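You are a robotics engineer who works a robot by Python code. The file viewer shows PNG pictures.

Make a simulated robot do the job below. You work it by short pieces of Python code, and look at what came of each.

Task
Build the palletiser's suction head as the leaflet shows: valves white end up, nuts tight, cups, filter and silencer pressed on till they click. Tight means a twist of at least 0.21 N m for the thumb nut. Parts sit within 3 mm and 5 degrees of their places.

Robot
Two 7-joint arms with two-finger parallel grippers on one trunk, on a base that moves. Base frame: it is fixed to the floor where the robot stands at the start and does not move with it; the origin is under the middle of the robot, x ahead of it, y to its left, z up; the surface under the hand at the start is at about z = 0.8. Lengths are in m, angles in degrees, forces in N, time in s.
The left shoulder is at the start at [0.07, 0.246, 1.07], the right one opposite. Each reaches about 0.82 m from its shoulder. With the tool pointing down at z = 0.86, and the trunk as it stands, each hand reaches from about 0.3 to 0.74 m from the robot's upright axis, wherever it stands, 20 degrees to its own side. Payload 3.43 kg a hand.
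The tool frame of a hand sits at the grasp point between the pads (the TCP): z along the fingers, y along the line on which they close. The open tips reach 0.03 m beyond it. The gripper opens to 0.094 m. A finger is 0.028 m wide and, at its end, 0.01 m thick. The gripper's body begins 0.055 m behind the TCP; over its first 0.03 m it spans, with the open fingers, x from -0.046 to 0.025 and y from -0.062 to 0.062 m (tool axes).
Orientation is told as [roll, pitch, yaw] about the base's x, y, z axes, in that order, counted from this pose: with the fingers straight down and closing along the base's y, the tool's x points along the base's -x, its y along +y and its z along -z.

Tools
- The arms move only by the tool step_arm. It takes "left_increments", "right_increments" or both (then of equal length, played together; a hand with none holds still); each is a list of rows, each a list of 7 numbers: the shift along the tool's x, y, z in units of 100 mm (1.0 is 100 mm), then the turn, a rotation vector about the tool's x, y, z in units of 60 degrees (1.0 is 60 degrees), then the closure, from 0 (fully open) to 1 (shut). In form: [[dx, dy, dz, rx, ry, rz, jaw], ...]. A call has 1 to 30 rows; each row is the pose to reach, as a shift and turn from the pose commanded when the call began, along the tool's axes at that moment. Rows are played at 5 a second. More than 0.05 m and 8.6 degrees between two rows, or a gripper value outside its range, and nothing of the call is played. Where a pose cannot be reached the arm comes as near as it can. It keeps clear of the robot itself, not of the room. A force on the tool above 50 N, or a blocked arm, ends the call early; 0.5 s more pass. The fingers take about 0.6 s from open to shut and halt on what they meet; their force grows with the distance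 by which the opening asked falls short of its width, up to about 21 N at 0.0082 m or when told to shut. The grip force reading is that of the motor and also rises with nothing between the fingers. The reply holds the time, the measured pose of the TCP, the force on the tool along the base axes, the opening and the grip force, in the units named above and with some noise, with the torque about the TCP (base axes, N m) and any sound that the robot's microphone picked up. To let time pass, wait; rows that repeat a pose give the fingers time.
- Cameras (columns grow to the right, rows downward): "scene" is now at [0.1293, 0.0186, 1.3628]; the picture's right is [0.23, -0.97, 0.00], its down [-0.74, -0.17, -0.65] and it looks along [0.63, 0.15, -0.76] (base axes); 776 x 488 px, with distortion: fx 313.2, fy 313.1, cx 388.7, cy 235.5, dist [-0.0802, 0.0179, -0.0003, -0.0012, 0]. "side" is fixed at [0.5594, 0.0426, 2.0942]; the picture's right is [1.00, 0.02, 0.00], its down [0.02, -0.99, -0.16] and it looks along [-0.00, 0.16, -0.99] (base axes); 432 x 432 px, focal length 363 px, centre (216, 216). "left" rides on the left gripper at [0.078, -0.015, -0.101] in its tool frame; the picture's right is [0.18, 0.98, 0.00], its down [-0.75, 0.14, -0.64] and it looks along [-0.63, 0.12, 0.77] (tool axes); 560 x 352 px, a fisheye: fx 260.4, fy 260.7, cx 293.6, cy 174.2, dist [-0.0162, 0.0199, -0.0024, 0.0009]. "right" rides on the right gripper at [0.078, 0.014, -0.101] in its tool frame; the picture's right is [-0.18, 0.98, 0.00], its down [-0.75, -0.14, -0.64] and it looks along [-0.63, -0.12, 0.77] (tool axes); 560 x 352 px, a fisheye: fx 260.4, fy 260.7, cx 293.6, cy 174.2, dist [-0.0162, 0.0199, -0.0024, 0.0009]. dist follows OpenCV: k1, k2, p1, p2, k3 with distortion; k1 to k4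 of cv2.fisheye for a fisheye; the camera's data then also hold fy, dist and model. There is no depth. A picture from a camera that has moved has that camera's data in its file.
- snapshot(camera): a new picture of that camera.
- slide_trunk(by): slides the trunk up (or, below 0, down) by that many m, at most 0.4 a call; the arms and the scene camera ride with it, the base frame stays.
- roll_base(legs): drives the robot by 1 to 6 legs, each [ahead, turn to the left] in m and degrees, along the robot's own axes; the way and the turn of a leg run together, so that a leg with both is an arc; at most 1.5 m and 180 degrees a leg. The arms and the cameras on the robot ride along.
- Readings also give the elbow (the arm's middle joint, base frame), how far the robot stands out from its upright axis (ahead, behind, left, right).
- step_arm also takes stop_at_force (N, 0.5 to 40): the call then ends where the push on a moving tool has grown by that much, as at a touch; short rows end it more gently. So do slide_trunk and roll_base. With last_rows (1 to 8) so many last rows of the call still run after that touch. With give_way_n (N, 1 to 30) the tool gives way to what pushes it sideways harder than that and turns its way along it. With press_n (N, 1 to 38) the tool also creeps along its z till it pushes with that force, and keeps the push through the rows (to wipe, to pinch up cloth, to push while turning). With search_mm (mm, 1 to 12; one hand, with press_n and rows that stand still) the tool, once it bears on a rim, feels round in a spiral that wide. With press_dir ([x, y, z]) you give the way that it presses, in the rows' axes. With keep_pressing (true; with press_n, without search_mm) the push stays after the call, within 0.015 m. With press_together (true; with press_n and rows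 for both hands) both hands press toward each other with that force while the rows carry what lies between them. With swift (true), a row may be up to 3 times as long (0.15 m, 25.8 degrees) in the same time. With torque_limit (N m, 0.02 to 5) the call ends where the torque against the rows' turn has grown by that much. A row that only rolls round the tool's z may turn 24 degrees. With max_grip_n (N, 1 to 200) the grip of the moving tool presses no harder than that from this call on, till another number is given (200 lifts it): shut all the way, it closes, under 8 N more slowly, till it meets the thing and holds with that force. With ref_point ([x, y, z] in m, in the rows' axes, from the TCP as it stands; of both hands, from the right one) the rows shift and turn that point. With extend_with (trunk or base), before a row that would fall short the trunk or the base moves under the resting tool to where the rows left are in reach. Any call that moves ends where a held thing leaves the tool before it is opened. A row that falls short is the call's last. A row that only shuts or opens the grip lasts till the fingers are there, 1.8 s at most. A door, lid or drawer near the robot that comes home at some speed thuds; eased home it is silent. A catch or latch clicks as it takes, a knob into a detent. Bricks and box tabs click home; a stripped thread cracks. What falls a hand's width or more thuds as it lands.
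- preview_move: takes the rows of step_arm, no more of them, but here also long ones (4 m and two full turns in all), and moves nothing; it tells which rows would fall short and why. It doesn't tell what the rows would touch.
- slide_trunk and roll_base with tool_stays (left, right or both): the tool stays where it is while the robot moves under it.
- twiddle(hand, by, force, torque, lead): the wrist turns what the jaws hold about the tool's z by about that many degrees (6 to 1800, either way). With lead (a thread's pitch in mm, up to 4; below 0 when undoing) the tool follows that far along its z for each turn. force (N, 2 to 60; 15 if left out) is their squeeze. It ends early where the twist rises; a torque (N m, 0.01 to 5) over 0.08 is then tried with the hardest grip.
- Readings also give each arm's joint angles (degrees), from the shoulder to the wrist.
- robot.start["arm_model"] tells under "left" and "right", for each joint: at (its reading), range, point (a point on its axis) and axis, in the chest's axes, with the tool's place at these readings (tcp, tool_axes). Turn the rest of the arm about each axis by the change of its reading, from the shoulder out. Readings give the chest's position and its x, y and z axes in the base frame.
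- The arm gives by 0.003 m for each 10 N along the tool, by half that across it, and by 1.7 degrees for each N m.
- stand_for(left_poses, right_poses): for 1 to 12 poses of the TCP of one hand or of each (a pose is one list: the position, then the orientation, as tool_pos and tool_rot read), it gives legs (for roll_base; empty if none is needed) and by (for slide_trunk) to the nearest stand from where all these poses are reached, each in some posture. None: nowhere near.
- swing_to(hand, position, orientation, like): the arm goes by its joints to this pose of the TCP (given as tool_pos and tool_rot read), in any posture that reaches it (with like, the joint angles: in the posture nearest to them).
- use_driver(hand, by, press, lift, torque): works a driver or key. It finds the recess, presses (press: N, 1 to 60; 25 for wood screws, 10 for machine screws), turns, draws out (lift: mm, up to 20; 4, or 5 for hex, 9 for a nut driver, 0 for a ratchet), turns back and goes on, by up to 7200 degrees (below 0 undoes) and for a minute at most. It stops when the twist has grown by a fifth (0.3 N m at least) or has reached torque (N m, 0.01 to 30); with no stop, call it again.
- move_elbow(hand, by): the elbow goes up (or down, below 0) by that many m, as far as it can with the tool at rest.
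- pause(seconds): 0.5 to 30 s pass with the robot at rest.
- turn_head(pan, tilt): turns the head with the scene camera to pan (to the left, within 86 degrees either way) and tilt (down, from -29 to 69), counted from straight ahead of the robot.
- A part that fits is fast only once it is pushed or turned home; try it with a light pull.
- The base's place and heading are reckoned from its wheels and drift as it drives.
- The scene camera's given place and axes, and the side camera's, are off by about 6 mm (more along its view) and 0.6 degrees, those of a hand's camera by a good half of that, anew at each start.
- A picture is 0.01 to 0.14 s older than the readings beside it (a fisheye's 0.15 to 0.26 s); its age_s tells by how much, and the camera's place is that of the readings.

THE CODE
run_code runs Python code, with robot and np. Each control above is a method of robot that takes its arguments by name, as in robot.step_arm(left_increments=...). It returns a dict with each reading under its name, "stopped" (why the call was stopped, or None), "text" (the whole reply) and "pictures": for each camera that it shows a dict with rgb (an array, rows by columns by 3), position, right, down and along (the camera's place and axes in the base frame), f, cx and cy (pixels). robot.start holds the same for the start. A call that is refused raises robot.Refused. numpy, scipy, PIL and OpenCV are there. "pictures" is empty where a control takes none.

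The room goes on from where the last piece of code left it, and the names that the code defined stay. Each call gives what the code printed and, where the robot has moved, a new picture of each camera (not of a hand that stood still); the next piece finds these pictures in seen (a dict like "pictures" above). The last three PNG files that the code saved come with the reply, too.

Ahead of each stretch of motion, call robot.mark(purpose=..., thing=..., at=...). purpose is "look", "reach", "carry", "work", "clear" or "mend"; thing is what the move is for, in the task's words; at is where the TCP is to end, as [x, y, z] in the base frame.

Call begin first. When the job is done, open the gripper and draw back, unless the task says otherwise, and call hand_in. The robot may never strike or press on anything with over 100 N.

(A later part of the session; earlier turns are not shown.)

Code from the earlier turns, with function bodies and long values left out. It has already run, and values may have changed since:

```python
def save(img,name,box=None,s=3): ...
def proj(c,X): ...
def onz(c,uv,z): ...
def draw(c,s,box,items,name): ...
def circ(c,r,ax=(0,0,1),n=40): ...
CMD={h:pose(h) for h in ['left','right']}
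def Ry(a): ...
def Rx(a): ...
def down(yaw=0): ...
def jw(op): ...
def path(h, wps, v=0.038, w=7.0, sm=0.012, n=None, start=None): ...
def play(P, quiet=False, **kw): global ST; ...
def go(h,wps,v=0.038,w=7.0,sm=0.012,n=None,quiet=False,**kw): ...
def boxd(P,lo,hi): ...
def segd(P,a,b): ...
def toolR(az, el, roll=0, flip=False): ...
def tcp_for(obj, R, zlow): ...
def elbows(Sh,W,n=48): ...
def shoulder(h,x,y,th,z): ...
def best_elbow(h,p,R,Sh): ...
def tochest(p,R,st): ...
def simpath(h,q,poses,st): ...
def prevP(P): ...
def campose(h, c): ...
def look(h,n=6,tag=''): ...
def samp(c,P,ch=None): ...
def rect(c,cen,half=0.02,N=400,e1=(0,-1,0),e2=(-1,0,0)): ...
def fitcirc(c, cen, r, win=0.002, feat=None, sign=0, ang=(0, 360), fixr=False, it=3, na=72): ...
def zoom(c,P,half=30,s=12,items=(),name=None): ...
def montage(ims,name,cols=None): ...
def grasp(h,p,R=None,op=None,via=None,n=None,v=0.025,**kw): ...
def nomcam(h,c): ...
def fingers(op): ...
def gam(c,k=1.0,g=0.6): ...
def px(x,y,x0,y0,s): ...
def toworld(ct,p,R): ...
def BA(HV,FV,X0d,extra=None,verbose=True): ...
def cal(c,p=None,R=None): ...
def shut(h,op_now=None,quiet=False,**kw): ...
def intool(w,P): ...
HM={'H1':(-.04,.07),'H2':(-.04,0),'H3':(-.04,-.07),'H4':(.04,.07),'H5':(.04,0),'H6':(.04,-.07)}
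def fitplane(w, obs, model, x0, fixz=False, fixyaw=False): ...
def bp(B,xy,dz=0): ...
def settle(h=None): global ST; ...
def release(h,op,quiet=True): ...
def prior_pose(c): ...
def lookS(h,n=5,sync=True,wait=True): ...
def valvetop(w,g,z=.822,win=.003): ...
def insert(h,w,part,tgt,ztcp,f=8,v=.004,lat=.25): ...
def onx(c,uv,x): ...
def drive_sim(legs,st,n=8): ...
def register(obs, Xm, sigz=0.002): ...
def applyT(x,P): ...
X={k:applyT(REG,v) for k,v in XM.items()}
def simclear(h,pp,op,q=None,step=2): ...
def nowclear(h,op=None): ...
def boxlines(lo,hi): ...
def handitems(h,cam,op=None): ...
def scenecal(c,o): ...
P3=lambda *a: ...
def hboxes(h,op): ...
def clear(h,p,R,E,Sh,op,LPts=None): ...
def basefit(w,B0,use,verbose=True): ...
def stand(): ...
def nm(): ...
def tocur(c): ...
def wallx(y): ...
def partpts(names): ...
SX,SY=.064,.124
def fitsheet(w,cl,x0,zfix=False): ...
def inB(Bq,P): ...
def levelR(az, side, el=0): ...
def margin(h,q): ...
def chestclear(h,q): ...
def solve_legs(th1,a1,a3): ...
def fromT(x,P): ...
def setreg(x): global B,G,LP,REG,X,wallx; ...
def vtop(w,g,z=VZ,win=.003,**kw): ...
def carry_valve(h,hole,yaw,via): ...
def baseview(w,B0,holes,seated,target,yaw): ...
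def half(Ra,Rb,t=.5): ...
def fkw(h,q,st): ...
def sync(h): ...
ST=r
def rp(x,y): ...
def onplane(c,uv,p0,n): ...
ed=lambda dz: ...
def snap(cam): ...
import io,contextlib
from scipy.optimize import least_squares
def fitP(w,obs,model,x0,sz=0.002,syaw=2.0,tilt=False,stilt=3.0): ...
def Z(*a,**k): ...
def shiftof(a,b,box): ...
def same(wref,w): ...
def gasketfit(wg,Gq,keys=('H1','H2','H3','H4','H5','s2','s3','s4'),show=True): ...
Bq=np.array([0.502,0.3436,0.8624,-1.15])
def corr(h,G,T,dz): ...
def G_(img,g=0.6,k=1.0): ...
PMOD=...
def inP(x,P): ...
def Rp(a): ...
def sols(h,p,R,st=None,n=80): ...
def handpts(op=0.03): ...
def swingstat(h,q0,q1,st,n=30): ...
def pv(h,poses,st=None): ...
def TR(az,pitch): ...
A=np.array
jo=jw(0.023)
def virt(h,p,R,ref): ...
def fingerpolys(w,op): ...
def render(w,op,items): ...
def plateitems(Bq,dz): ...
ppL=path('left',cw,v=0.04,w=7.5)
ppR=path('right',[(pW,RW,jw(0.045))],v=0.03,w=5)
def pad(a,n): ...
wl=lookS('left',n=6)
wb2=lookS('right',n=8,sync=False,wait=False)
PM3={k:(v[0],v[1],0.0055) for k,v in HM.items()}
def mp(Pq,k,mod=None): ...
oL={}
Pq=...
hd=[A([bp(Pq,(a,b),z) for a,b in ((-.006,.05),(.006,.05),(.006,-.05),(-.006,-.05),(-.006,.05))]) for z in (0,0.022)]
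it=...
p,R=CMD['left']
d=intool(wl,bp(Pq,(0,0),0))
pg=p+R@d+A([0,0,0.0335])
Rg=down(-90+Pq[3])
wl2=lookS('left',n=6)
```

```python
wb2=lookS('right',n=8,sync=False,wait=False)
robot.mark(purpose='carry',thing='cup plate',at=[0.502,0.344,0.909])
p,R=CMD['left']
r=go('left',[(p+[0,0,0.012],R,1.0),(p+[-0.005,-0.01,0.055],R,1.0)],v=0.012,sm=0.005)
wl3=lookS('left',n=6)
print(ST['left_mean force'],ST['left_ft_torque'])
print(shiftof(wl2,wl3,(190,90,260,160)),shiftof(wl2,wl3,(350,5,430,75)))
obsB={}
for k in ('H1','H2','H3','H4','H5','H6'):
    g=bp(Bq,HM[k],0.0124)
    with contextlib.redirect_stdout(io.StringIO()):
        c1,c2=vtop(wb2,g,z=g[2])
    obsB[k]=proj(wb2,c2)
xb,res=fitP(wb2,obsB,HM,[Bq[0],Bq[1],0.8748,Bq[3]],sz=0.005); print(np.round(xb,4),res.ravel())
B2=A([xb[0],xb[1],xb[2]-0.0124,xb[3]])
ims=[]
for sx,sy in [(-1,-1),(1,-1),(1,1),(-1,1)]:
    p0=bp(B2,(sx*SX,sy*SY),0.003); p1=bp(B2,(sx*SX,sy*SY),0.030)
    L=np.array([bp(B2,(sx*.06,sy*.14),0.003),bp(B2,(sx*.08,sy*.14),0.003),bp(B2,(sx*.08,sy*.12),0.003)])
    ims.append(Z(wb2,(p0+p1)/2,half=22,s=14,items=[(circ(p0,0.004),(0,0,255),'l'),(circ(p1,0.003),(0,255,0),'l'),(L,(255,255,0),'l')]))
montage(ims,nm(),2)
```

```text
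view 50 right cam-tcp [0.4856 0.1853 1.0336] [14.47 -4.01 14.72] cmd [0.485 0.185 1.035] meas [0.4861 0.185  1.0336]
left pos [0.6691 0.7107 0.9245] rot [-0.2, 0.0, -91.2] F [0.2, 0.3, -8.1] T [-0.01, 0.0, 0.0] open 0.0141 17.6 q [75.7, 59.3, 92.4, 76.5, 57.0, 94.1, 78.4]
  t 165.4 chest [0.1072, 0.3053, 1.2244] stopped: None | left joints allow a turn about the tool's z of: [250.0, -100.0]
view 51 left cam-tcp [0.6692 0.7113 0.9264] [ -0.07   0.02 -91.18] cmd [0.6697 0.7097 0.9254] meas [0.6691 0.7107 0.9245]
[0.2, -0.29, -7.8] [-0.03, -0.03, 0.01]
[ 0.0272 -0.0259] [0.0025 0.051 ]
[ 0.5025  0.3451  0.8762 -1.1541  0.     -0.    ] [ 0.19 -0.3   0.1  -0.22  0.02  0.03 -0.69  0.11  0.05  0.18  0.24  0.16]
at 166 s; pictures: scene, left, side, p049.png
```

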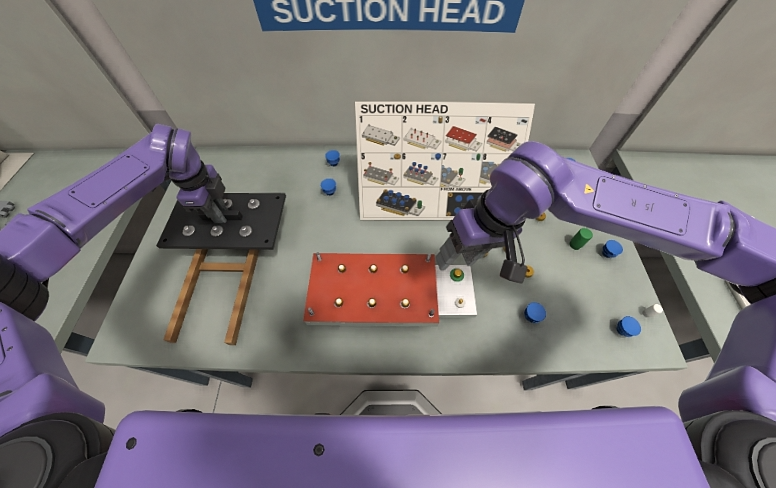

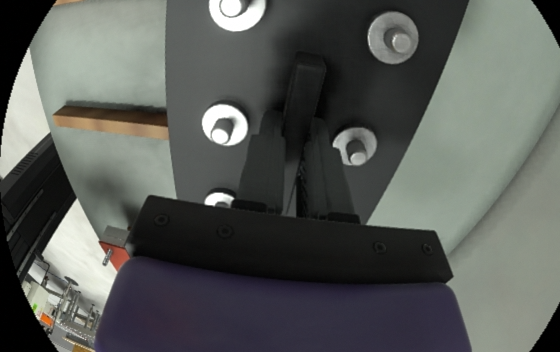

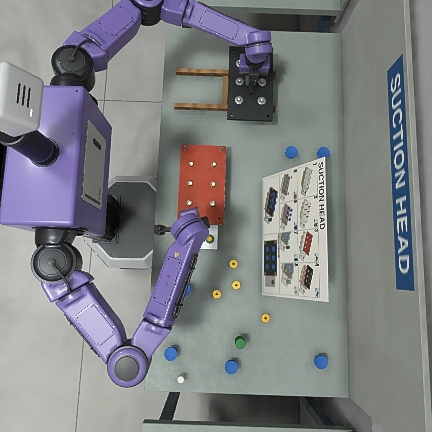

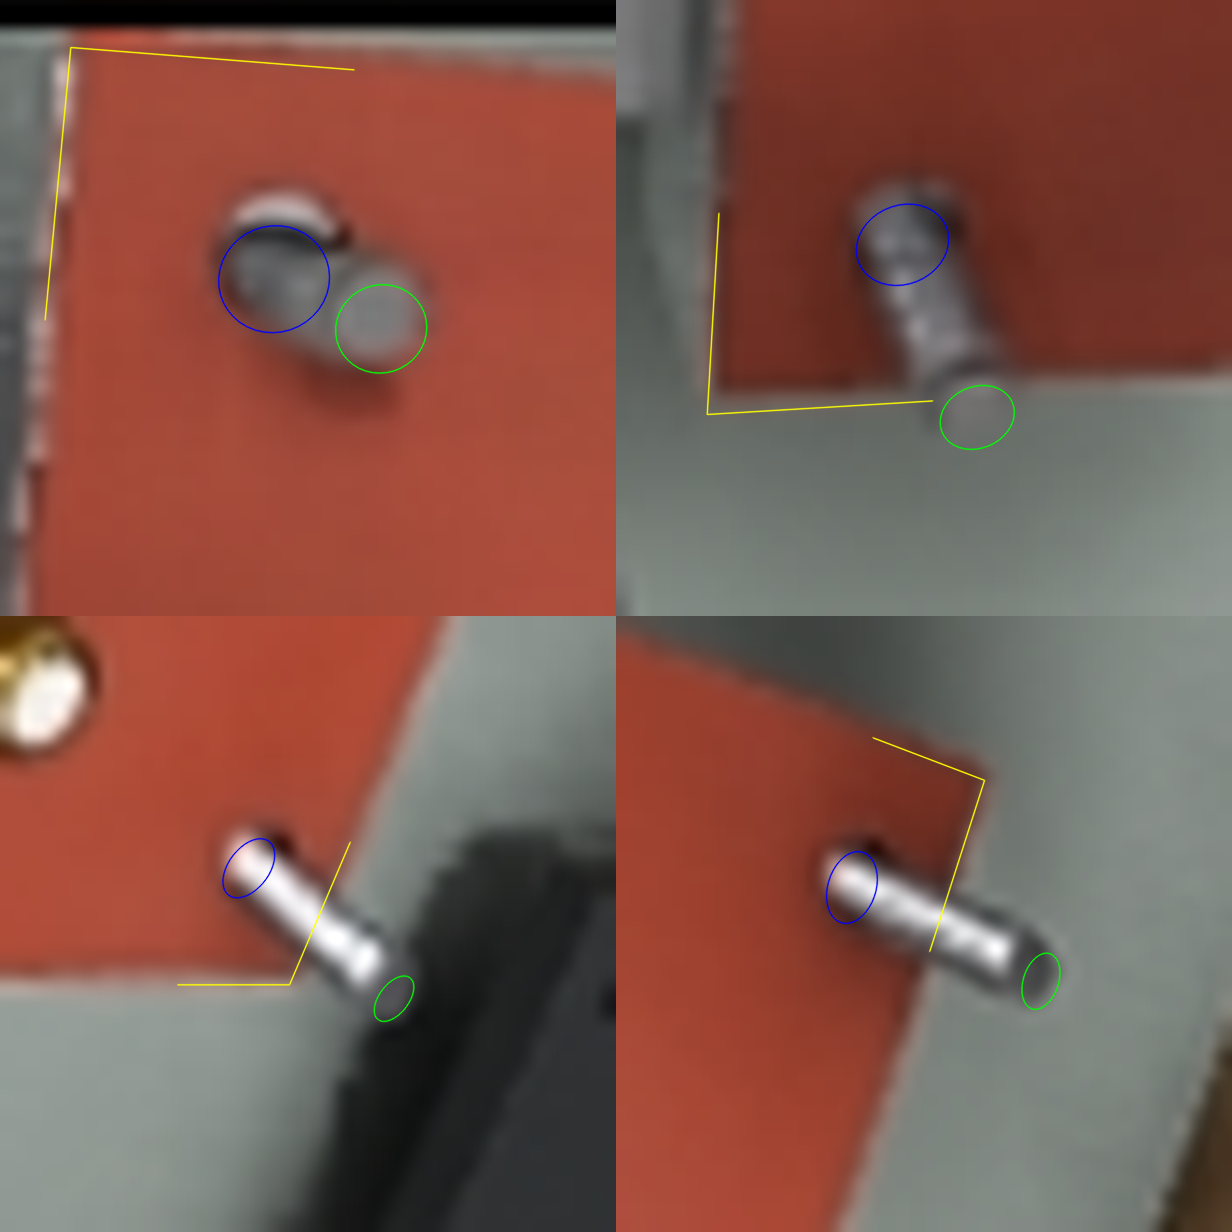

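```python
TIP={k:(PMOD[k][0],PMOD[k][1],0.030) for k in ('s1','s2','s3','s4')}
dd={'s3':(-3,-13),'s4':(-1,-4),'s2':(-2,-5),'s1':(-5,-4)}
oT={k:proj(wb2,bp(B2,PMOD[k],0.030)).ravel()+A(dd[k])/14 for k in dd}
xt,res=fitP(wb2,oT,TIP,B2,sz=0.003); print(np.round(xt,4),res.ravel())
B2t=xt[:4]
p,R=CMD['left']
tg=A([0.5015,0.3445,0.948])
cw=[(A([0.645,0.66,0.962]),R,1.0),(A([0.55,0.47,0.965]),R,1.0),(A([0.507,0.358,0.958]),R,1.0),(tg,R,1.0)]
pp=path('left',cw,v=0.028)
print(len(pp)); prevP({'left':pp})
```

```text
[ 0.502   0.3449  0.8635 -1.2007 -0.     -0.    ] [ 0.02  0.26 -0.18 -0.28  0.02  0.05  0.24 -0.06]
17
every row is in reach
at 166 s; pictures: scene, side
```

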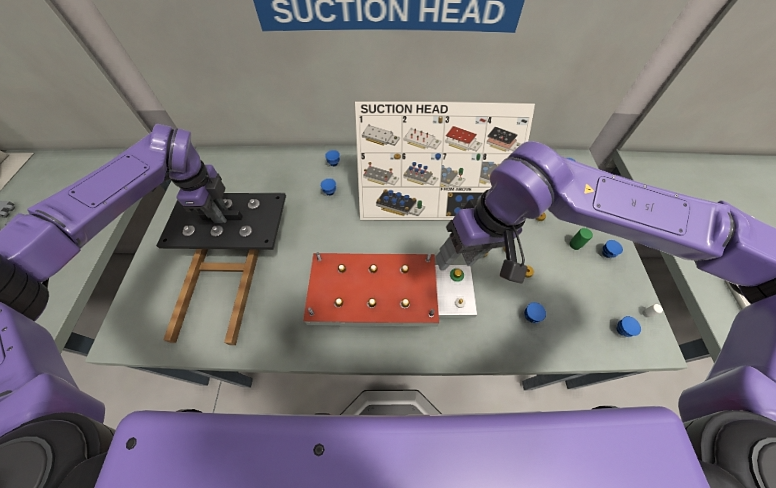

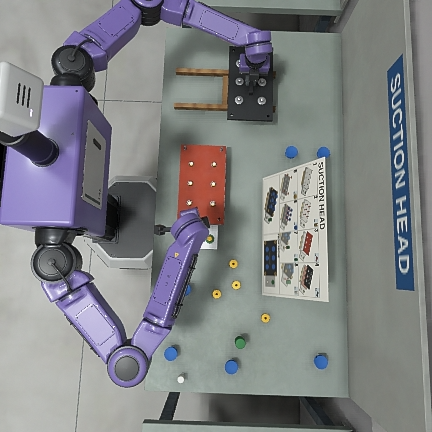

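```python
r=play({'left':pp})
w=lookS('right',n=8,sync=False)
wl4=lookS('left',n=4,sync=False,wait=False)
print(shiftof(wl2,wl4,(190,90,260,160)),shiftof(wl2,wl4,(350,5,430,75)))
save(G_(w['rgb'],0.7),nm(),(180,0,520,170),4)
```

```text
left pos [0.5025 0.3435 0.9468] rot [-0.1, 0.0, -91.2] F [0.2, -0.7, -8.4] T [-0.02, -0.05, 0.02] open 0.0141 17.6 q [72.2, 31.0, 92.4, 113.4, 38.2, 109.2, 136.2]
  t 169.9 chest [0.1075, 0.3044, 1.2277] stopped: None | left joints allow a turn about the tool's z of: [320.0, -90.0]
view 52 right cam-tcp [0.4864 0.1846 1.0331] [14.48 -3.99 14.7 ] cmd [0.485 0.185 1.035] meas [0.4872 0.1837 1.0329]
view 53 left cam-tcp [0.5011 0.3449 0.9482] [ -0.14   0.07 -91.14] cmd [0.5015 0.3445 0.948 ] meas [0.5025 0.3432 0.947 ]
[ 0.0447 -0.0642] [0.2564 0.2632]
at 170 s; pictures: scene, left, side, p050.png
```

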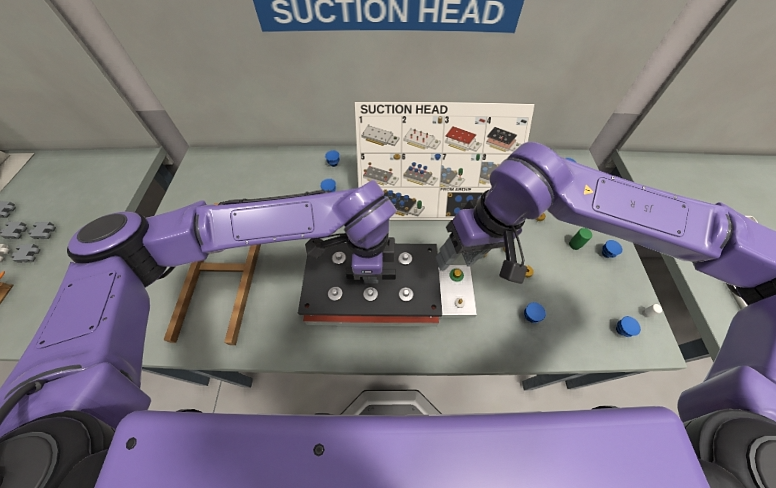

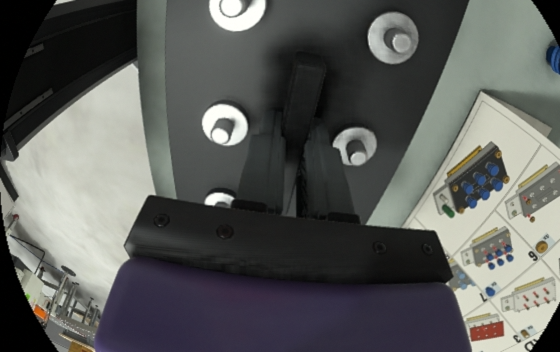

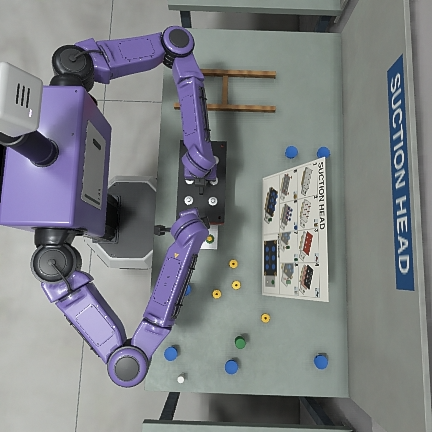

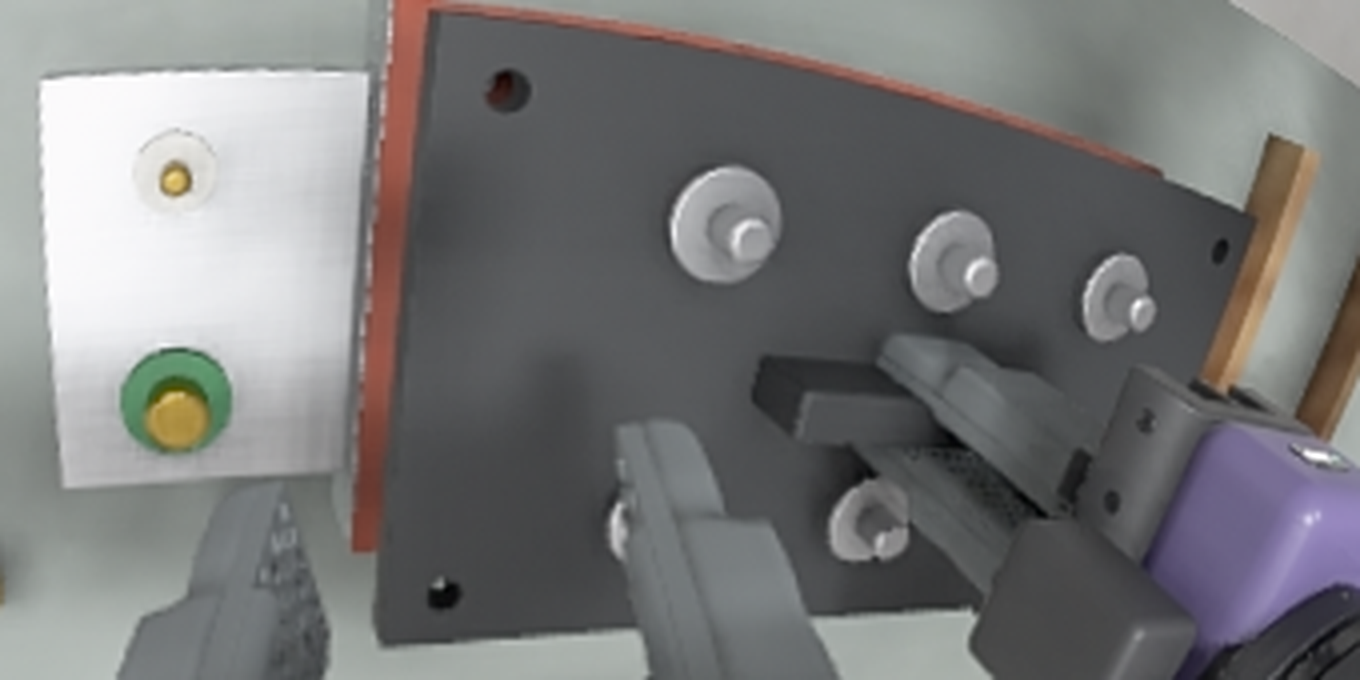

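```python
from scipy.spatial.transform import Rotation as Ro
def rereg(wref,w,feats,show=True):
    # feats: list of (uv,z,half)
    P=[];UV=[]
    for uv,z,hf in feats:
        box=(int(uv[0]-hf),max(0,int(uv[1]-hf)),int(uv[0]+hf),int(uv[1]+hf))
        try: s=shiftof(wref,w,box)
        except Exception as e: continue
        P.append(onz(wref,uv,z).ravel());UV.append(A(uv)+s)
    P=A(P);UV=A(UV)
    def mk(x):
        d=dict(wref);dR=Ro.from_rotvec(np.radians(x[3:])).as_matrix()
        d['position']=A(wref['position'])+x[:3]
        for k in ('right','down','along'): d[k]=dR@A(wref[k])
        d['rgb']=w['rgb'];return d
    def f(x): return np.r_[(proj(mk(x),P)-UV).ravel()/0.1,x[:3]/0.002,x[3:]/0.15]
    o=least_squares(f,np.zeros(6),x_scale=[.001]*3+[.1]*3,loss='soft_l1')
    if show: print('rereg',np.round(o.x[:3]*1000,2),np.round(o.x[3:],3),np.round(o.fun[:-6]*0.1,2))
    return mk(o.x)
FE=[((224,44),0.853,13),((224,100),0.856,17),((191,20),0.85,8),((196,122),0.85,8),((170,148),0.8145,13),((127,159),0.8145,13),((95,122),0.8145,13),((93,210),0.8145,10),((78,46),0.833,22),((128,201),0.80,8),((502,37),0.824,8)]
wp=rereg(wb2,w,FE)
def platefit(wp,Pq,keys=('H1','H2','H3','s1','s3','s4'),show=True):
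    o={}
    for it in range(2):
        for k in keys:
            g=mp(Pq,k); rr=0.0142 if k[0]=='H' else 0.0045
            c,r_,e=fitcirc(wp,g,rr,win=(0.004 if it==0 else 0.0015),feat=(0,1,1),sign=0); o[k]=proj(wp,c)
            if it: print(k,np.round(c-g,4),round(r_,4),round(e,5))
        x,res=fitP(wp,o,PM3,Pq,sz=0.005); Pq=x[:4]
    print(np.round(x,4),res.ravel())
    xt_,res=fitP(wp,o,PM3,Pq,sz=0.005,tilt=True,stilt=0.5); print(np.round(xt_,4),res.ravel())
    if show:
        ims=[Z(gam(wp,0.6) if False else {**wp,'rgb':G_(wp['rgb'],0.6)},mp(Pq,k),half=20,s=10,items=[(circ(mp(Pq,k),0.0142 if k[0]=='H' else 0.0045),(0,255,0),'l')]+([(A([bp(Pq,(np.sign(PM3[k][0])*a,np.sign(PM3[k][1])*b),0) for a,b in ((.06,.14),(.08,.14),(.08,.12))]),(255,255,0),'l')] if k[0]=='s' else [])) for k in keys]
        montage(ims,nm(),3)
    return Pq
Pp=platefit(wp,A([0.502,0.345,0.914,-1.2]))
print(B2t)
```

```text
rereg [ 0.43 -0.22 -0.23] [ 0.001 -0.003  0.025] [ 0.01  0.09 -0.05  0.07  0.06 -0.03 -0.05 -0.05 -0.01  0.07 -0.02 -0.01  0.04  0.03 -0.02 -0.   -0.01 -0.08  0.04 -0.04  0.01 -0.07]
H1 [-0.0001  0.0001  0.    ] 0.0143 0.00012
H2 [ 0. -0.  0.] 0.0143 8e-05
H3 [ 0.     -0.0001  0.    ] 0.0141 8e-05
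s1 [ 0.0001 -0.0001  0.    ] 0.0046 8e-05
s3 [-0.0001 -0.      0.    ] 0.0049 8e-05
s4 [-0.0002 -0.0001  0.    ] 0.0046 0.00016
[ 0.5016  0.3447  0.9133 -1.2669  0.      0.    ] [-0.09  0.04 -0.01 -0.06  0.06 -0.04  0.02 -0.01 -0.    0.01 -0.    0.06]
[ 0.5016  0.3448  0.9133 -1.2582  0.0236  0.0265] [-0.08  0.04 -0.01 -0.05  0.05 -0.03  0.06 -0.   -0.01  0.03 -0.    0.02]
[ 0.502   0.3449  0.8635 -1.2007]
at 170 s; pictures: p051.png
```

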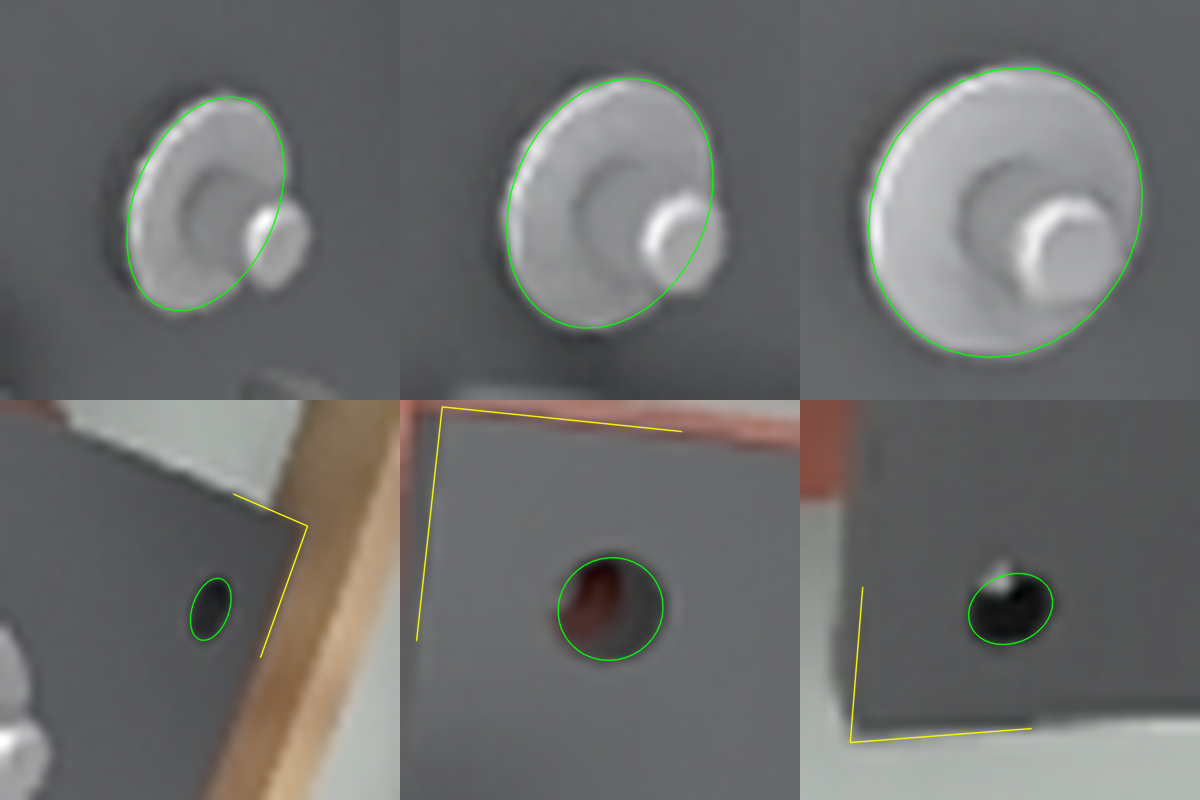

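```python
p,R=CMD['left']
p1=p+[0.0004,0.0002,-0.005]; p2=p+[0.0004,0.0002,-0.041]
r=go('left',[(p1,R,1.0),(p2,R,1.0)],v=0.002,sm=0.001,stop_at_force=6)
print(r['text'][-300:])
w=lookS('right',n=8,sync=False)
print(ST['left_mean force'],ST['left_ft_torque'])
wp=rereg(wb2,w,FE)
zz=0.9133-(0.947-ST['left_tool_pos'][2])
Pp=platefit(wp,A([0.502,0.345,zz,-1.2]),keys=('H1','H2','H3'),show=False)
save(G_(w['rgb'],0.7),nm(),(180,0,520,170),4)
```

```text
left pos [0.5014 0.3437 0.9129] rot [-0.1, 0.0, -91.2] F [-1.2, -0.7, -6.5] T [0.0, 0.05, 0.01] open 0.0141 18.0 q [68.8, 30.4, 90.5, 111.0, 36.0, 105.3, 137.0]
  t 175.4 chest [0.107, 0.3041, 1.2275] stopped: stopped in row 22 (left hand): the force on the tool changed by as much as was asked; the commanded pose now lies on the row's line, as far along as the tool got | left joints allow a turn about the tool's z of: [330.0, -100.0] / stopped in row 22 (left hand): the force on the tool changed by as much as was asked; the commanded pose now lies on the row's line, as far along as the tool got
 [0.107, 0.3041, 1.2275]
chest axes: [[1.0, -0.0069, -0.0004], [0.0069, 1.0, 0.0001], [0.0004, -0.0001, 1.0]]
head pan, tilt: [-0.1, 58.0]
stopped in row 22 (left hand): the force on the tool changed by as much as was asked; the commanded pose now lies on the row's line, as far along as the tool got
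view 54 right cam-tcp [0.4859 0.1836 1.0343] [14.48 -3.87 14.73] cmd [0.485 0.185 1.035] meas [0.4863 0.1851 1.0332]
[-1.21, -1.34, -5.48] [0.21, 0.05, 0.05]
rereg [ 0.36 -0.21 -0.08] [0.002 0.02  0.015] [ 0.01  0.05 -0.01  0.04  0.08  0.01 -0.05 -0.01 -0.02  0.04 -0.05 -0.02  0.03  0.    0.01  0.01  0.02 -0.04 -0.03 -0.04  0.02 -0.14]
H1 [-0. -0.  0.] 0.0144 0.00013
H2 [-0. -0.  0.] 0.0143 0.00013
H3 [-0. -0.  0.] 0.0142 0.00011
[ 0.5027  0.3447  0.8791 -1.1793  0.     -0.    ] [-0.    0.    0.   -0.01 -0.    0.  ]
[ 0.5027  0.3447  0.8791 -1.1788  0.0021 -0.0001] [-0.    0.    0.   -0.01 -0.    0.  ]
at 176 s; pictures: scene, left, side, p052.png
```

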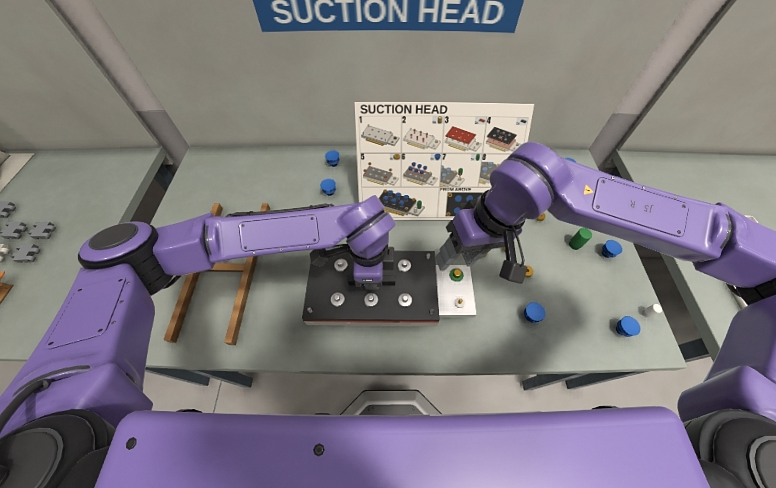

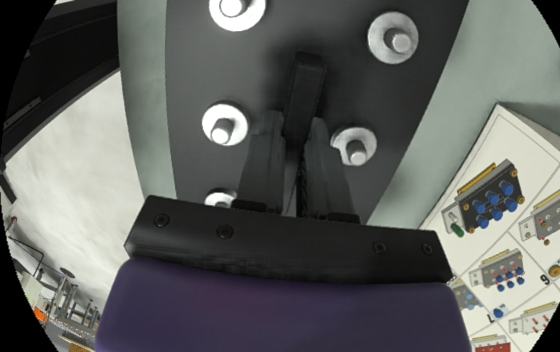

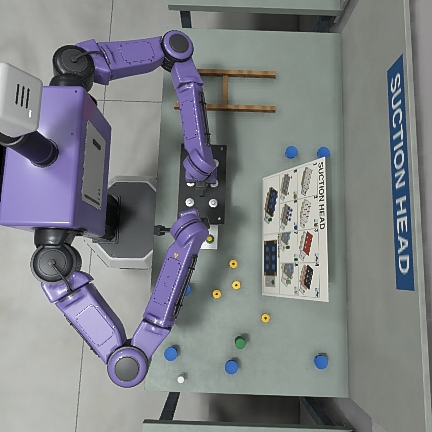

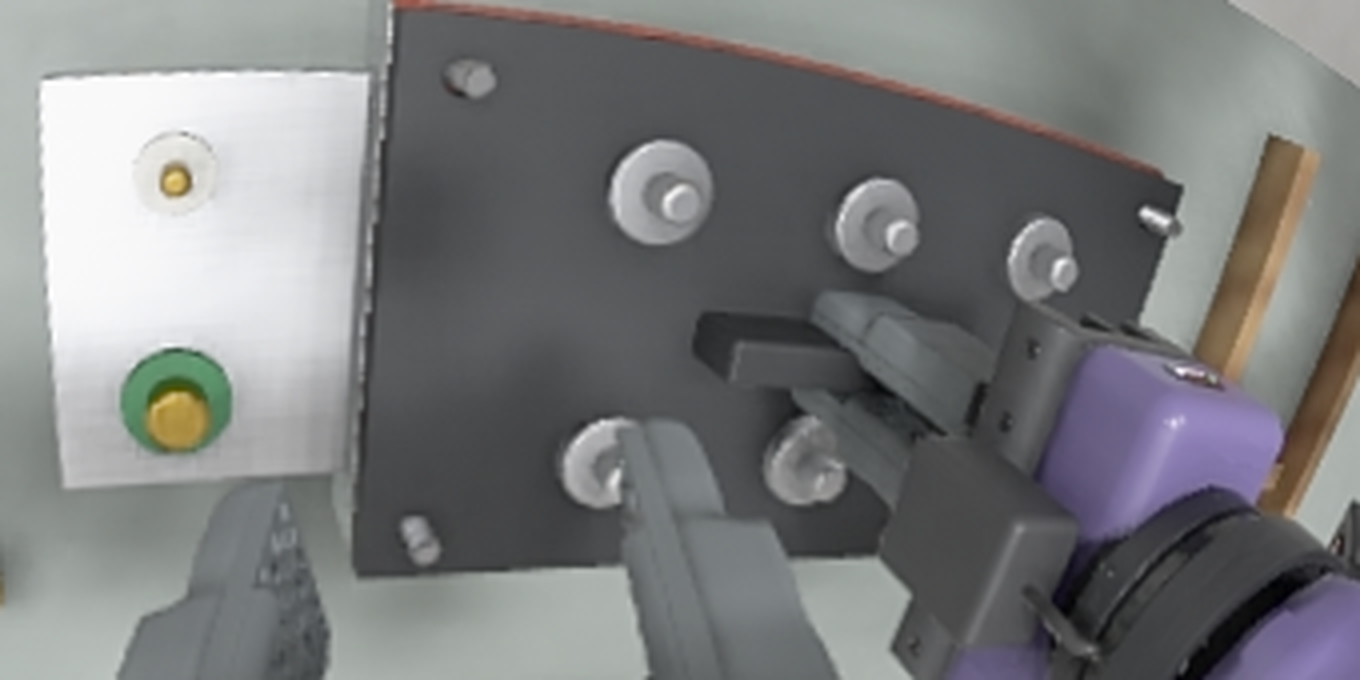

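```python
print(CMD['left'][0],ST['left_tool_pos'])
p,R=CMD['left']
r=play({'left':[(p+[0,0,-0.0015],R,1.0),(p+[0,0,-0.003],R,1.0),(p+[0,0,-0.003],R,1.0),(p+[0,0,-0.003],R,1.0)]})
w=lookS('right',n=8,sync=False,wait=False)
print(ST['left_mean force'],ST['left_ft_torque'])
wp=rereg(wb2,w,FE)
Pp=platefit(wp,Pp,keys=('H1','H2','H3'),show=False)
```

```text
[0.5014 0.3437 0.9129] [0.5014, 0.3439, 0.9129]
left pos [0.5027 0.3445 0.9126] rot [-0.1, 0.0, -91.2] F [-0.7, 0.1, 3.2] T [0.02, 0.03, 0.03] open 0.0141 17.3 q [68.7, 30.5, 90.5, 110.9, 36.0, 105.2, 136.9]
  t 176.8 chest [0.1047, 0.305, 1.2276] stopped: None | left joints allow a turn about the tool's z of: [330.0, -100.0]
view 55 right cam-tcp [0.4855 0.1847 1.0332] [14.5  -4.02 14.72] cmd [0.485 0.185 1.035] meas [0.4858 0.1856 1.0333]
[-0.99, 0.64, 1.97] [0.02, 0.03, 0.03]
rereg [-0.34 -0.04  0.17] [-0.002 -0.018  0.029] [ 0.03  0.02  0.01  0.04 -0.01  0.01 -0.01 -0.05 -0.08  0.02 -0.02  0.01  0.01 -0.02 -0.04  0.02  0.04 -0.    0.02 -0.02  0.02 -0.05]
H1 [ 0.     -0.0001  0.    ] 0.0144 0.00014
H2 [-0.  0.  0.] 0.0143 0.00014
H3 [ 0. -0.  0.] 0.0142 0.00012
[ 0.5027  0.3453  0.8791 -1.2141 -0.     -0.    ] [ 0.02 -0.01 -0.03  0.01  0.01 -0.01]
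[ 0.5026  0.3452  0.8792 -1.2215 -0.0353  0.0008] [ 0.02 -0.01 -0.03  0.02  0.01 -0.01]
at 177 s; pictures: scene, side
```

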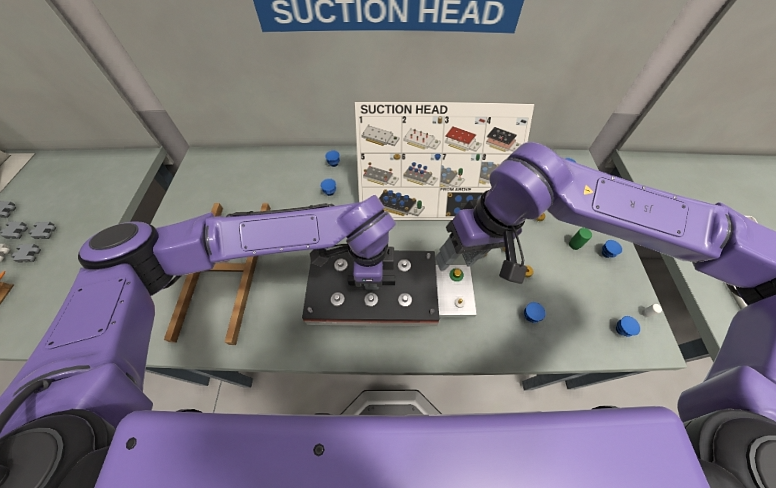

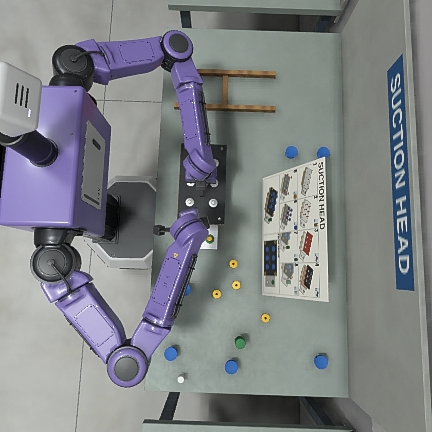

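```python
PL=Pp.copy()
NP={}
for k,uv in {'N1':(170,148),'N4':(127,159),'N2':(95,122),'N3':(93,210)}.items():
    g=onz(wp,uv,0.8145).ravel()
    c,r_,e=fitcirc(wp,g,0.0042,win=0.003,feat=(1,1,0),sign=0)
    c2,r2,e2=fitcirc(wp,c,0.015,win=0.003,feat=(1,0,-1),sign=0)
    NP[k]=c; print(k,np.round(c,4),round(r_,4),np.round(c2,4),round(r2,4),X[k])
montage([Z(wp,NP[k],half=18,s=10,items=[(circ(NP[k],0.015),(0,255,0),'l'),(circ(NP[k],0.0042),(0,255,0),'l')]) for k in NP],nm(),4)
STUD={k:bp(B2t,PMOD[k],0.030) for k in ('s1','s2','s3','s4')}; print(STUD)
qR=A(ST['right_joint angles']);qL=A(ST['left_joint angles'])
for k in STUD:
    for yaw in (0,):
        pp_=path('right',[(A([0.6,0.08,0.95]),down(0),0),(A([*STUD[k][:2],0.96]),down(yaw),0),(A([*STUD[k][:2],0.912]),down(yaw),0)])
        o=simpath('right',qR,pp_,stand()); print(k,yaw,np.round(o[-1][0]),round(max(x[1] for x in o),4))
for k in NP:
    pp_=path('right',[(A([*NP[k][:2],0.95]),down(0),0),(A([*NP[k][:2],0.834]),down(0),0)])
    o=simpath('right',qR,pp_,stand()); print(k,np.round(o[-1][0]),round(max(x[1] for x in o),4)); simclear('right',pp_,0.045)
```

```text
N1 [0.6157 0.0709 0.8145] 0.004 [0.6148 0.0713 0.8145] 0.0142 [0.6133 0.0698 0.8145]
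N4 [ 0.6253 -0.0021  0.8145] 0.0038 [ 0.6248 -0.0017  0.8145] 0.0143 [ 0.6216 -0.0011  0.8146]
N2 [ 0.5577 -0.033   0.8145] 0.004 [ 0.5573 -0.0327  0.8145] 0.0141 [ 0.5567 -0.0353  0.8145]
N3 [ 0.7203 -0.1053  0.8145] 0.006 [ 0.7174 -0.1044  0.8145] 0.0141 [ 0.724  -0.1137  0.8145]
{'s1': array([0.4406, 0.4702, 0.8935]), 's2': array([0.5686, 0.4675, 0.8935]), 's3': array([0.4354, 0.2222, 0.8935]), 's4': array([0.5634, 0.2196, 0.8935])}
s1 0 [  70.  -10.   85.   83.   38.  105. -119.] 0.0
s2 0 [  74.  -16.   88.   54.   45.  100. -140.] 0.0
s3 0 [  71.   40.   84.  127.   35.  102. -124.] 0.0
s4 0 [  74.   34.   88.  102.   44.   99. -141.] 0.0
N1 [  67.   46.   88.   89.   49.   84. -159.] 0.0
0 [0.493 0.178 1.03 ] [  79.   57.   99.  128.   61.   96. -154.] 0.0 [ 0.349 -0.171  1.197] [('fing_tab', 0.22), ('tip_leaf', 0.271), ('rail_tab', 0.271)]
2 [0.54  0.137 0.999] [  79.   57.   95.  118.   57.   98. -158.] 0.0 [ 0.351 -0.17   1.195] [('fing_tab', 0.193), ('tip_leaf', 0.216), ('fing_leaf', 0.23)]
4 [0.59  0.094 0.967] [  79.   54.   91.  106.   53.   99. -161.] 0.0 [ 0.361 -0.161  1.192] [('tip_leaf', 0.161), ('fing_tab', 0.165), ('fing_leaf', 0.175)]
6 [0.616 0.071 0.916] [  75.   51.   89.   97.   51.   95. -162.] 0.0 [ 0.371 -0.148  1.175] [('tip_leaf', 0.114), ('fing_tab', 0.116), ('fing_leaf', 0.129)]
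8 [0.616 0.071 0.846] [  68.   47.   88.   90.   49.   86. -159.] 0.0 [ 0.374 -0.135  1.145] [('fing_tab', 0.047), ('tip_leaf', 0.086), ('fing_leaf', 0.094)]
9 [0.616 0.071 0.834] [  67.   46.   88.   89.   49.   84. -159.] 0.0 [ 0.374 -0.132  1.14 ] [('fing_tab', 0.034), ('tip_leaf', 0.085), ('bulge_leaf', 0.088)]
N4 [  67.   53.   88.   85.   54.   82. -169.] 0.0
0 [0.492 0.176 1.031] [  79.   58.   99.  129.   61.   96. -154.] 0.0 [ 0.347 -0.173  1.197] [('fing_tab', 0.221), ('rail_tab', 0.272), ('tip_leaf', 0.273)]
2 [0.529 0.126 1.008] [  79.   61.   96.  122.   59.   97. -160.] 0.0 [ 0.334 -0.182  1.199] [('fing_tab', 0.201), ('tip_leaf', 0.23), ('fing_leaf', 0.243)]
4 [0.568 0.074 0.985] [  79.   62.   94.  112.   57.   98. -166.] 0.0 [ 0.331 -0.184  1.198] [('fing_tab', 0.181), ('tip_leaf', 0.185), ('fing_leaf', 0.199)]
6 [0.607 0.022 0.961] [  79.   60.   91.  101.   54.   98. -171.] 0.0 [ 0.337 -0.18   1.196] [('tip_leaf', 0.141), ('fing_leaf', 0.156), ('bulge_leaf', 0.157)]
8 [ 0.625 -0.002  0.912] [  76.   57.   89.   93.   54.   92. -171.] 0.0 [ 0.346 -0.171  1.182] [('tip_leaf', 0.102), ('fing_tab', 0.113), ('fing_leaf', 0.117)]
10 [ 0.625 -0.002  0.846] [  69.   53.   88.   87.   54.   83. -169.] 0.0 [ 0.353 -0.158  1.155] [('fing_tab', 0.046), ('tip_leaf', 0.075), ('fing_leaf', 0.083)]
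11 [ 0.625 -0.002  0.834] [  67.   53.   88.   85.   54.   82. -169.] 0.0 [ 0.354 -0.155  1.15 ] [('fing_tab', 0.034), ('tip_leaf', 0.074), ('bulge_leaf', 0.078)]
N2 [  65.   66.   87.  101.   52.   79. -165.] 0.0
0 [0.488 0.175 1.031] [  79.   58.   99.  129.   61.   96. -154.] 0.0 [ 0.344 -0.175  1.198] [('fing_tab', 0.221), ('rail_tab', 0.272), ('tip_leaf', 0.275)]
2 [0.508 0.116 1.008] [  78.   65.   97.  126.   59.   96. -160.] 0.0 [ 0.316 -0.194  1.201] [('fing_tab', 0.201), ('tip_leaf', 0.248), ('rail_tab', 0.254)]
4 [0.528 0.055 0.984] [  78.   70.   94.  121.   57.   97. -165.] 0.0 [ 0.294 -0.205  1.202] [('fing_tab', 0.181), ('tip_leaf', 0.219), ('fing_leaf', 0.233)]
6 [ 0.549 -0.006  0.96 ] [  77.   73.   92.  114.   54.   96. -169.] 0.0 [ 0.282 -0.21   1.202] [('fing_tab', 0.16), ('tip_leaf', 0.191), ('fing_leaf', 0.206)]
8 [ 0.558 -0.033  0.911] [  72.   71.   89.  108.   52.   90. -169.] 0.0 [ 0.285 -0.208  1.191] [('fing_tab', 0.112), ('tip_leaf', 0.16), ('rail_tab', 0.167)]
10 [ 0.558 -0.033  0.845] [  66.   67.   87.  102.   52.   80. -165.] 0.0 [ 0.297 -0.198  1.169] [('fing_tab', 0.046), ('rail_tab', 0.101), ('bulge_tab', 0.101)]
11 [ 0.558 -0.033  0.834] [  65.   66.   87.  101.   52.   79. -165.] 0.0 [ 0.3   -0.196  1.165] [('fing_tab', 0.035), ('rail_tab', 0.09), ('bulge_tab', 0.09)]
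N3 [ 108.   43.   26.   59.  100.   55. -172.] 0.1855
0 [0.493 0.176 1.032] [  79.   58.   99.  128.   61.   96. -155.] 0.0 [ 0.346 -0.174  1.198] [('fing_tab', 0.222), ('tip_leaf', 0.272), ('rail_tab', 0.273)]
2 [0.536 0.122 1.017] [  79.   62.   97.  120.   61.   97. -164.] 0.0 [ 0.332 -0.184  1.201] [('fing_tab', 0.209), ('tip_leaf', 0.227), ('fing_leaf', 0.24)]
4 [0.581 0.066 1.   ] [  82.   62.   93.  110.   62.   97. -172.] 0.0 [ 0.329 -0.186  1.206] [('tip_leaf', 0.18), ('fing_leaf', 0.194), ('fing_tab', 0.194)]
6 [0.627 0.01  0.984] [ 126.   51.   35.   97.   94.   70. -172.] 0.0352 [ 0.343 -0.158  1.322] [('tip_leaf', 0.133), ('fing_leaf', 0.147), ('bulge_leaf', 0.15)]
8 [ 0.672 -0.046  0.967] [ 125.   51.   31.   85.   91.   69. -172.] 0.0839 [ 0.343 -0.159  1.319] [('tip_leaf', 0.09), ('fing_leaf', 0.105), ('bulge_leaf', 0.106)]
10 [ 0.716 -0.1    0.949] [ 120.   48.   31.   72.   91.   67. -172.] 0.1078 [ 0.361 -0.149  1.308] [('tip_leaf', 0.053), ('fing_leaf', 0.063), ('bulge_leaf', 0.067)]
12 [ 0.72  -0.105  0.88 ] [ 112.   47.   31.   65.   92.   61. -172.] 0.1536 [ 0.373 -0.145  1.283] [('fing_leaf', 0.036), ('tip_leaf', 0.036), ('bulge_leaf', 0.043)]
14 [ 0.72  -0.105  0.834] [ 106.   45.   31.   59.   95.   57. -172.] 0.177 [ 0.384 -0.139  1.263] [('rail_leaf', 0.026), ('body_leaf', 0.03), ('fing_leaf', 0.03)]
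at 177 s; pictures: p053.png
```

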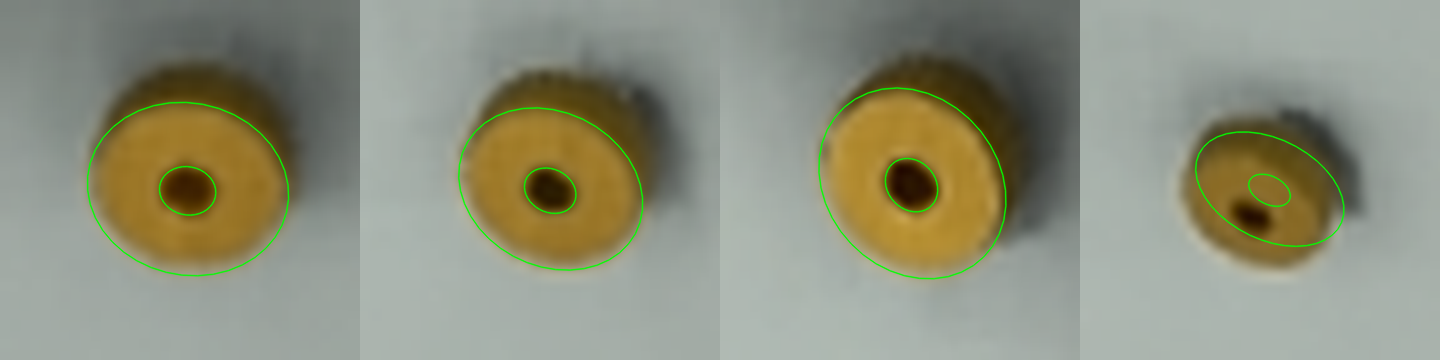

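```python
NP['N3']=A([0.725,-0.113,0.8145])
p,R=CMD['left']
pPark=A([0.52,0.69,1.0]); RPark=Rx(-28)@down(-91)
robot.mark(purpose='clear',thing='cup plate',at=[float(v) for v in pPark])
r=release('left',0.023)
jl=jw(0.023)
ppL=path('left',[(p+[0,0,0.05],R,jl),(A([0.51,0.50,0.995]),half(R,RPark,0.4),jl),(pPark,RPark,jw(0.03))],v=0.04)
RN=down(-15)
jn=jw(0.046)
ppR=path('right',[(A([0.585,0.095,0.95]),half(CMD['right'][1],RN,0.8),jn),(A([*NP['N1'][:2],0.875]),RN,jn)],v=0.03)
n=max(len(ppL),len(ppR)); print(len(ppL),len(ppR))
robot.mark(purpose='reach',thing='thumb nut',at=[float(NP['N1'][0]),float(NP['N1'][1]),0.834])
r=play({'left':pad(ppL,n),'right':pad(ppR,n)})
w=lookS('right',n=6)
wL=lookS('left',n=6,wait=False,sync=False)
def nuttop(w,g,z=None,show=True):
    g=A(g,float).copy()
    if z is not None: g[2]=z
    c2,r2,e2=fitcirc(w,g,0.0143,win=0.005,feat=(1,0,-1),sign=0)
    c,r_,e=fitcirc(w,c2,0.0041,win=0.003,feat=(1,1,0),sign=0)
    c,r_,e=fitcirc(w,c,0.0041,win=0.0015,feat=(1,1,0),sign=0)
    print('nut',np.round(c,4),round(r_,4),round(e,5),'outer',np.round(c2,4),round(r2,4))
    if show: save(Z(w,c,half=45,s=10,items=[(circ(c,0.0145),(0,255,0),'l'),(circ(c,0.0041),(0,255,0),'l')]),nm(),None,1)
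    return c
cN=nuttop(w,NP['N1']); print(intool(w,cN))
save(G_(wL['rgb'],0.7),nm(),None,2)
```

```text
12 10
left pos [0.5182 0.6918 0.9994] rot [0.5, -28.1, -91.2] F [0.7, 0.3, 1.1] T [-0.03, 0.02, -0.01] open 0.031 0.0 q [66.3, 93.1, 103.4, 107.9, 90.6, 87.8, 72.2]
right pos [0.6162 0.0713 0.8736] rot [-0.1, -0.2, -14.9] F [0.4, 0.6, 0.0] T [0.03, 0.01, -0.01] open 0.0452 0.0 q [70.5, 48.7, 89.2, 93.8, 48.9, 90.2, -145.2]
  t 182.8 chest [0.1055, 0.3044, 1.2246] stopped: None | left joints allow a turn about the tool's z of: [240.0, -100.0] / right joints allow a turn about the tool's z of: [350.0, -30.0]
view 56 right cam-tcp [0.6158 0.0714 0.875 ] [ -0.08  -0.11 -14.88] cmd [0.6157 0.0709 0.875 ] meas [0.6161 0.0714 0.8737]
view 57 left cam-tcp [0.52   0.6909 1.0004] [  0.56 -28.01 -91.09] cmd [0.52 0.69 1.  ] meas [0.5184 0.6918 0.9992]
nut [0.6147 0.0696 0.8145] 0.0043 8e-05 outer [0.6143 0.0699 0.8145] 0.0145
[ 0.0009 -0.0019  0.0598]
at 183 s; pictures: scene, right, left, side, p054.png, p055.png
```

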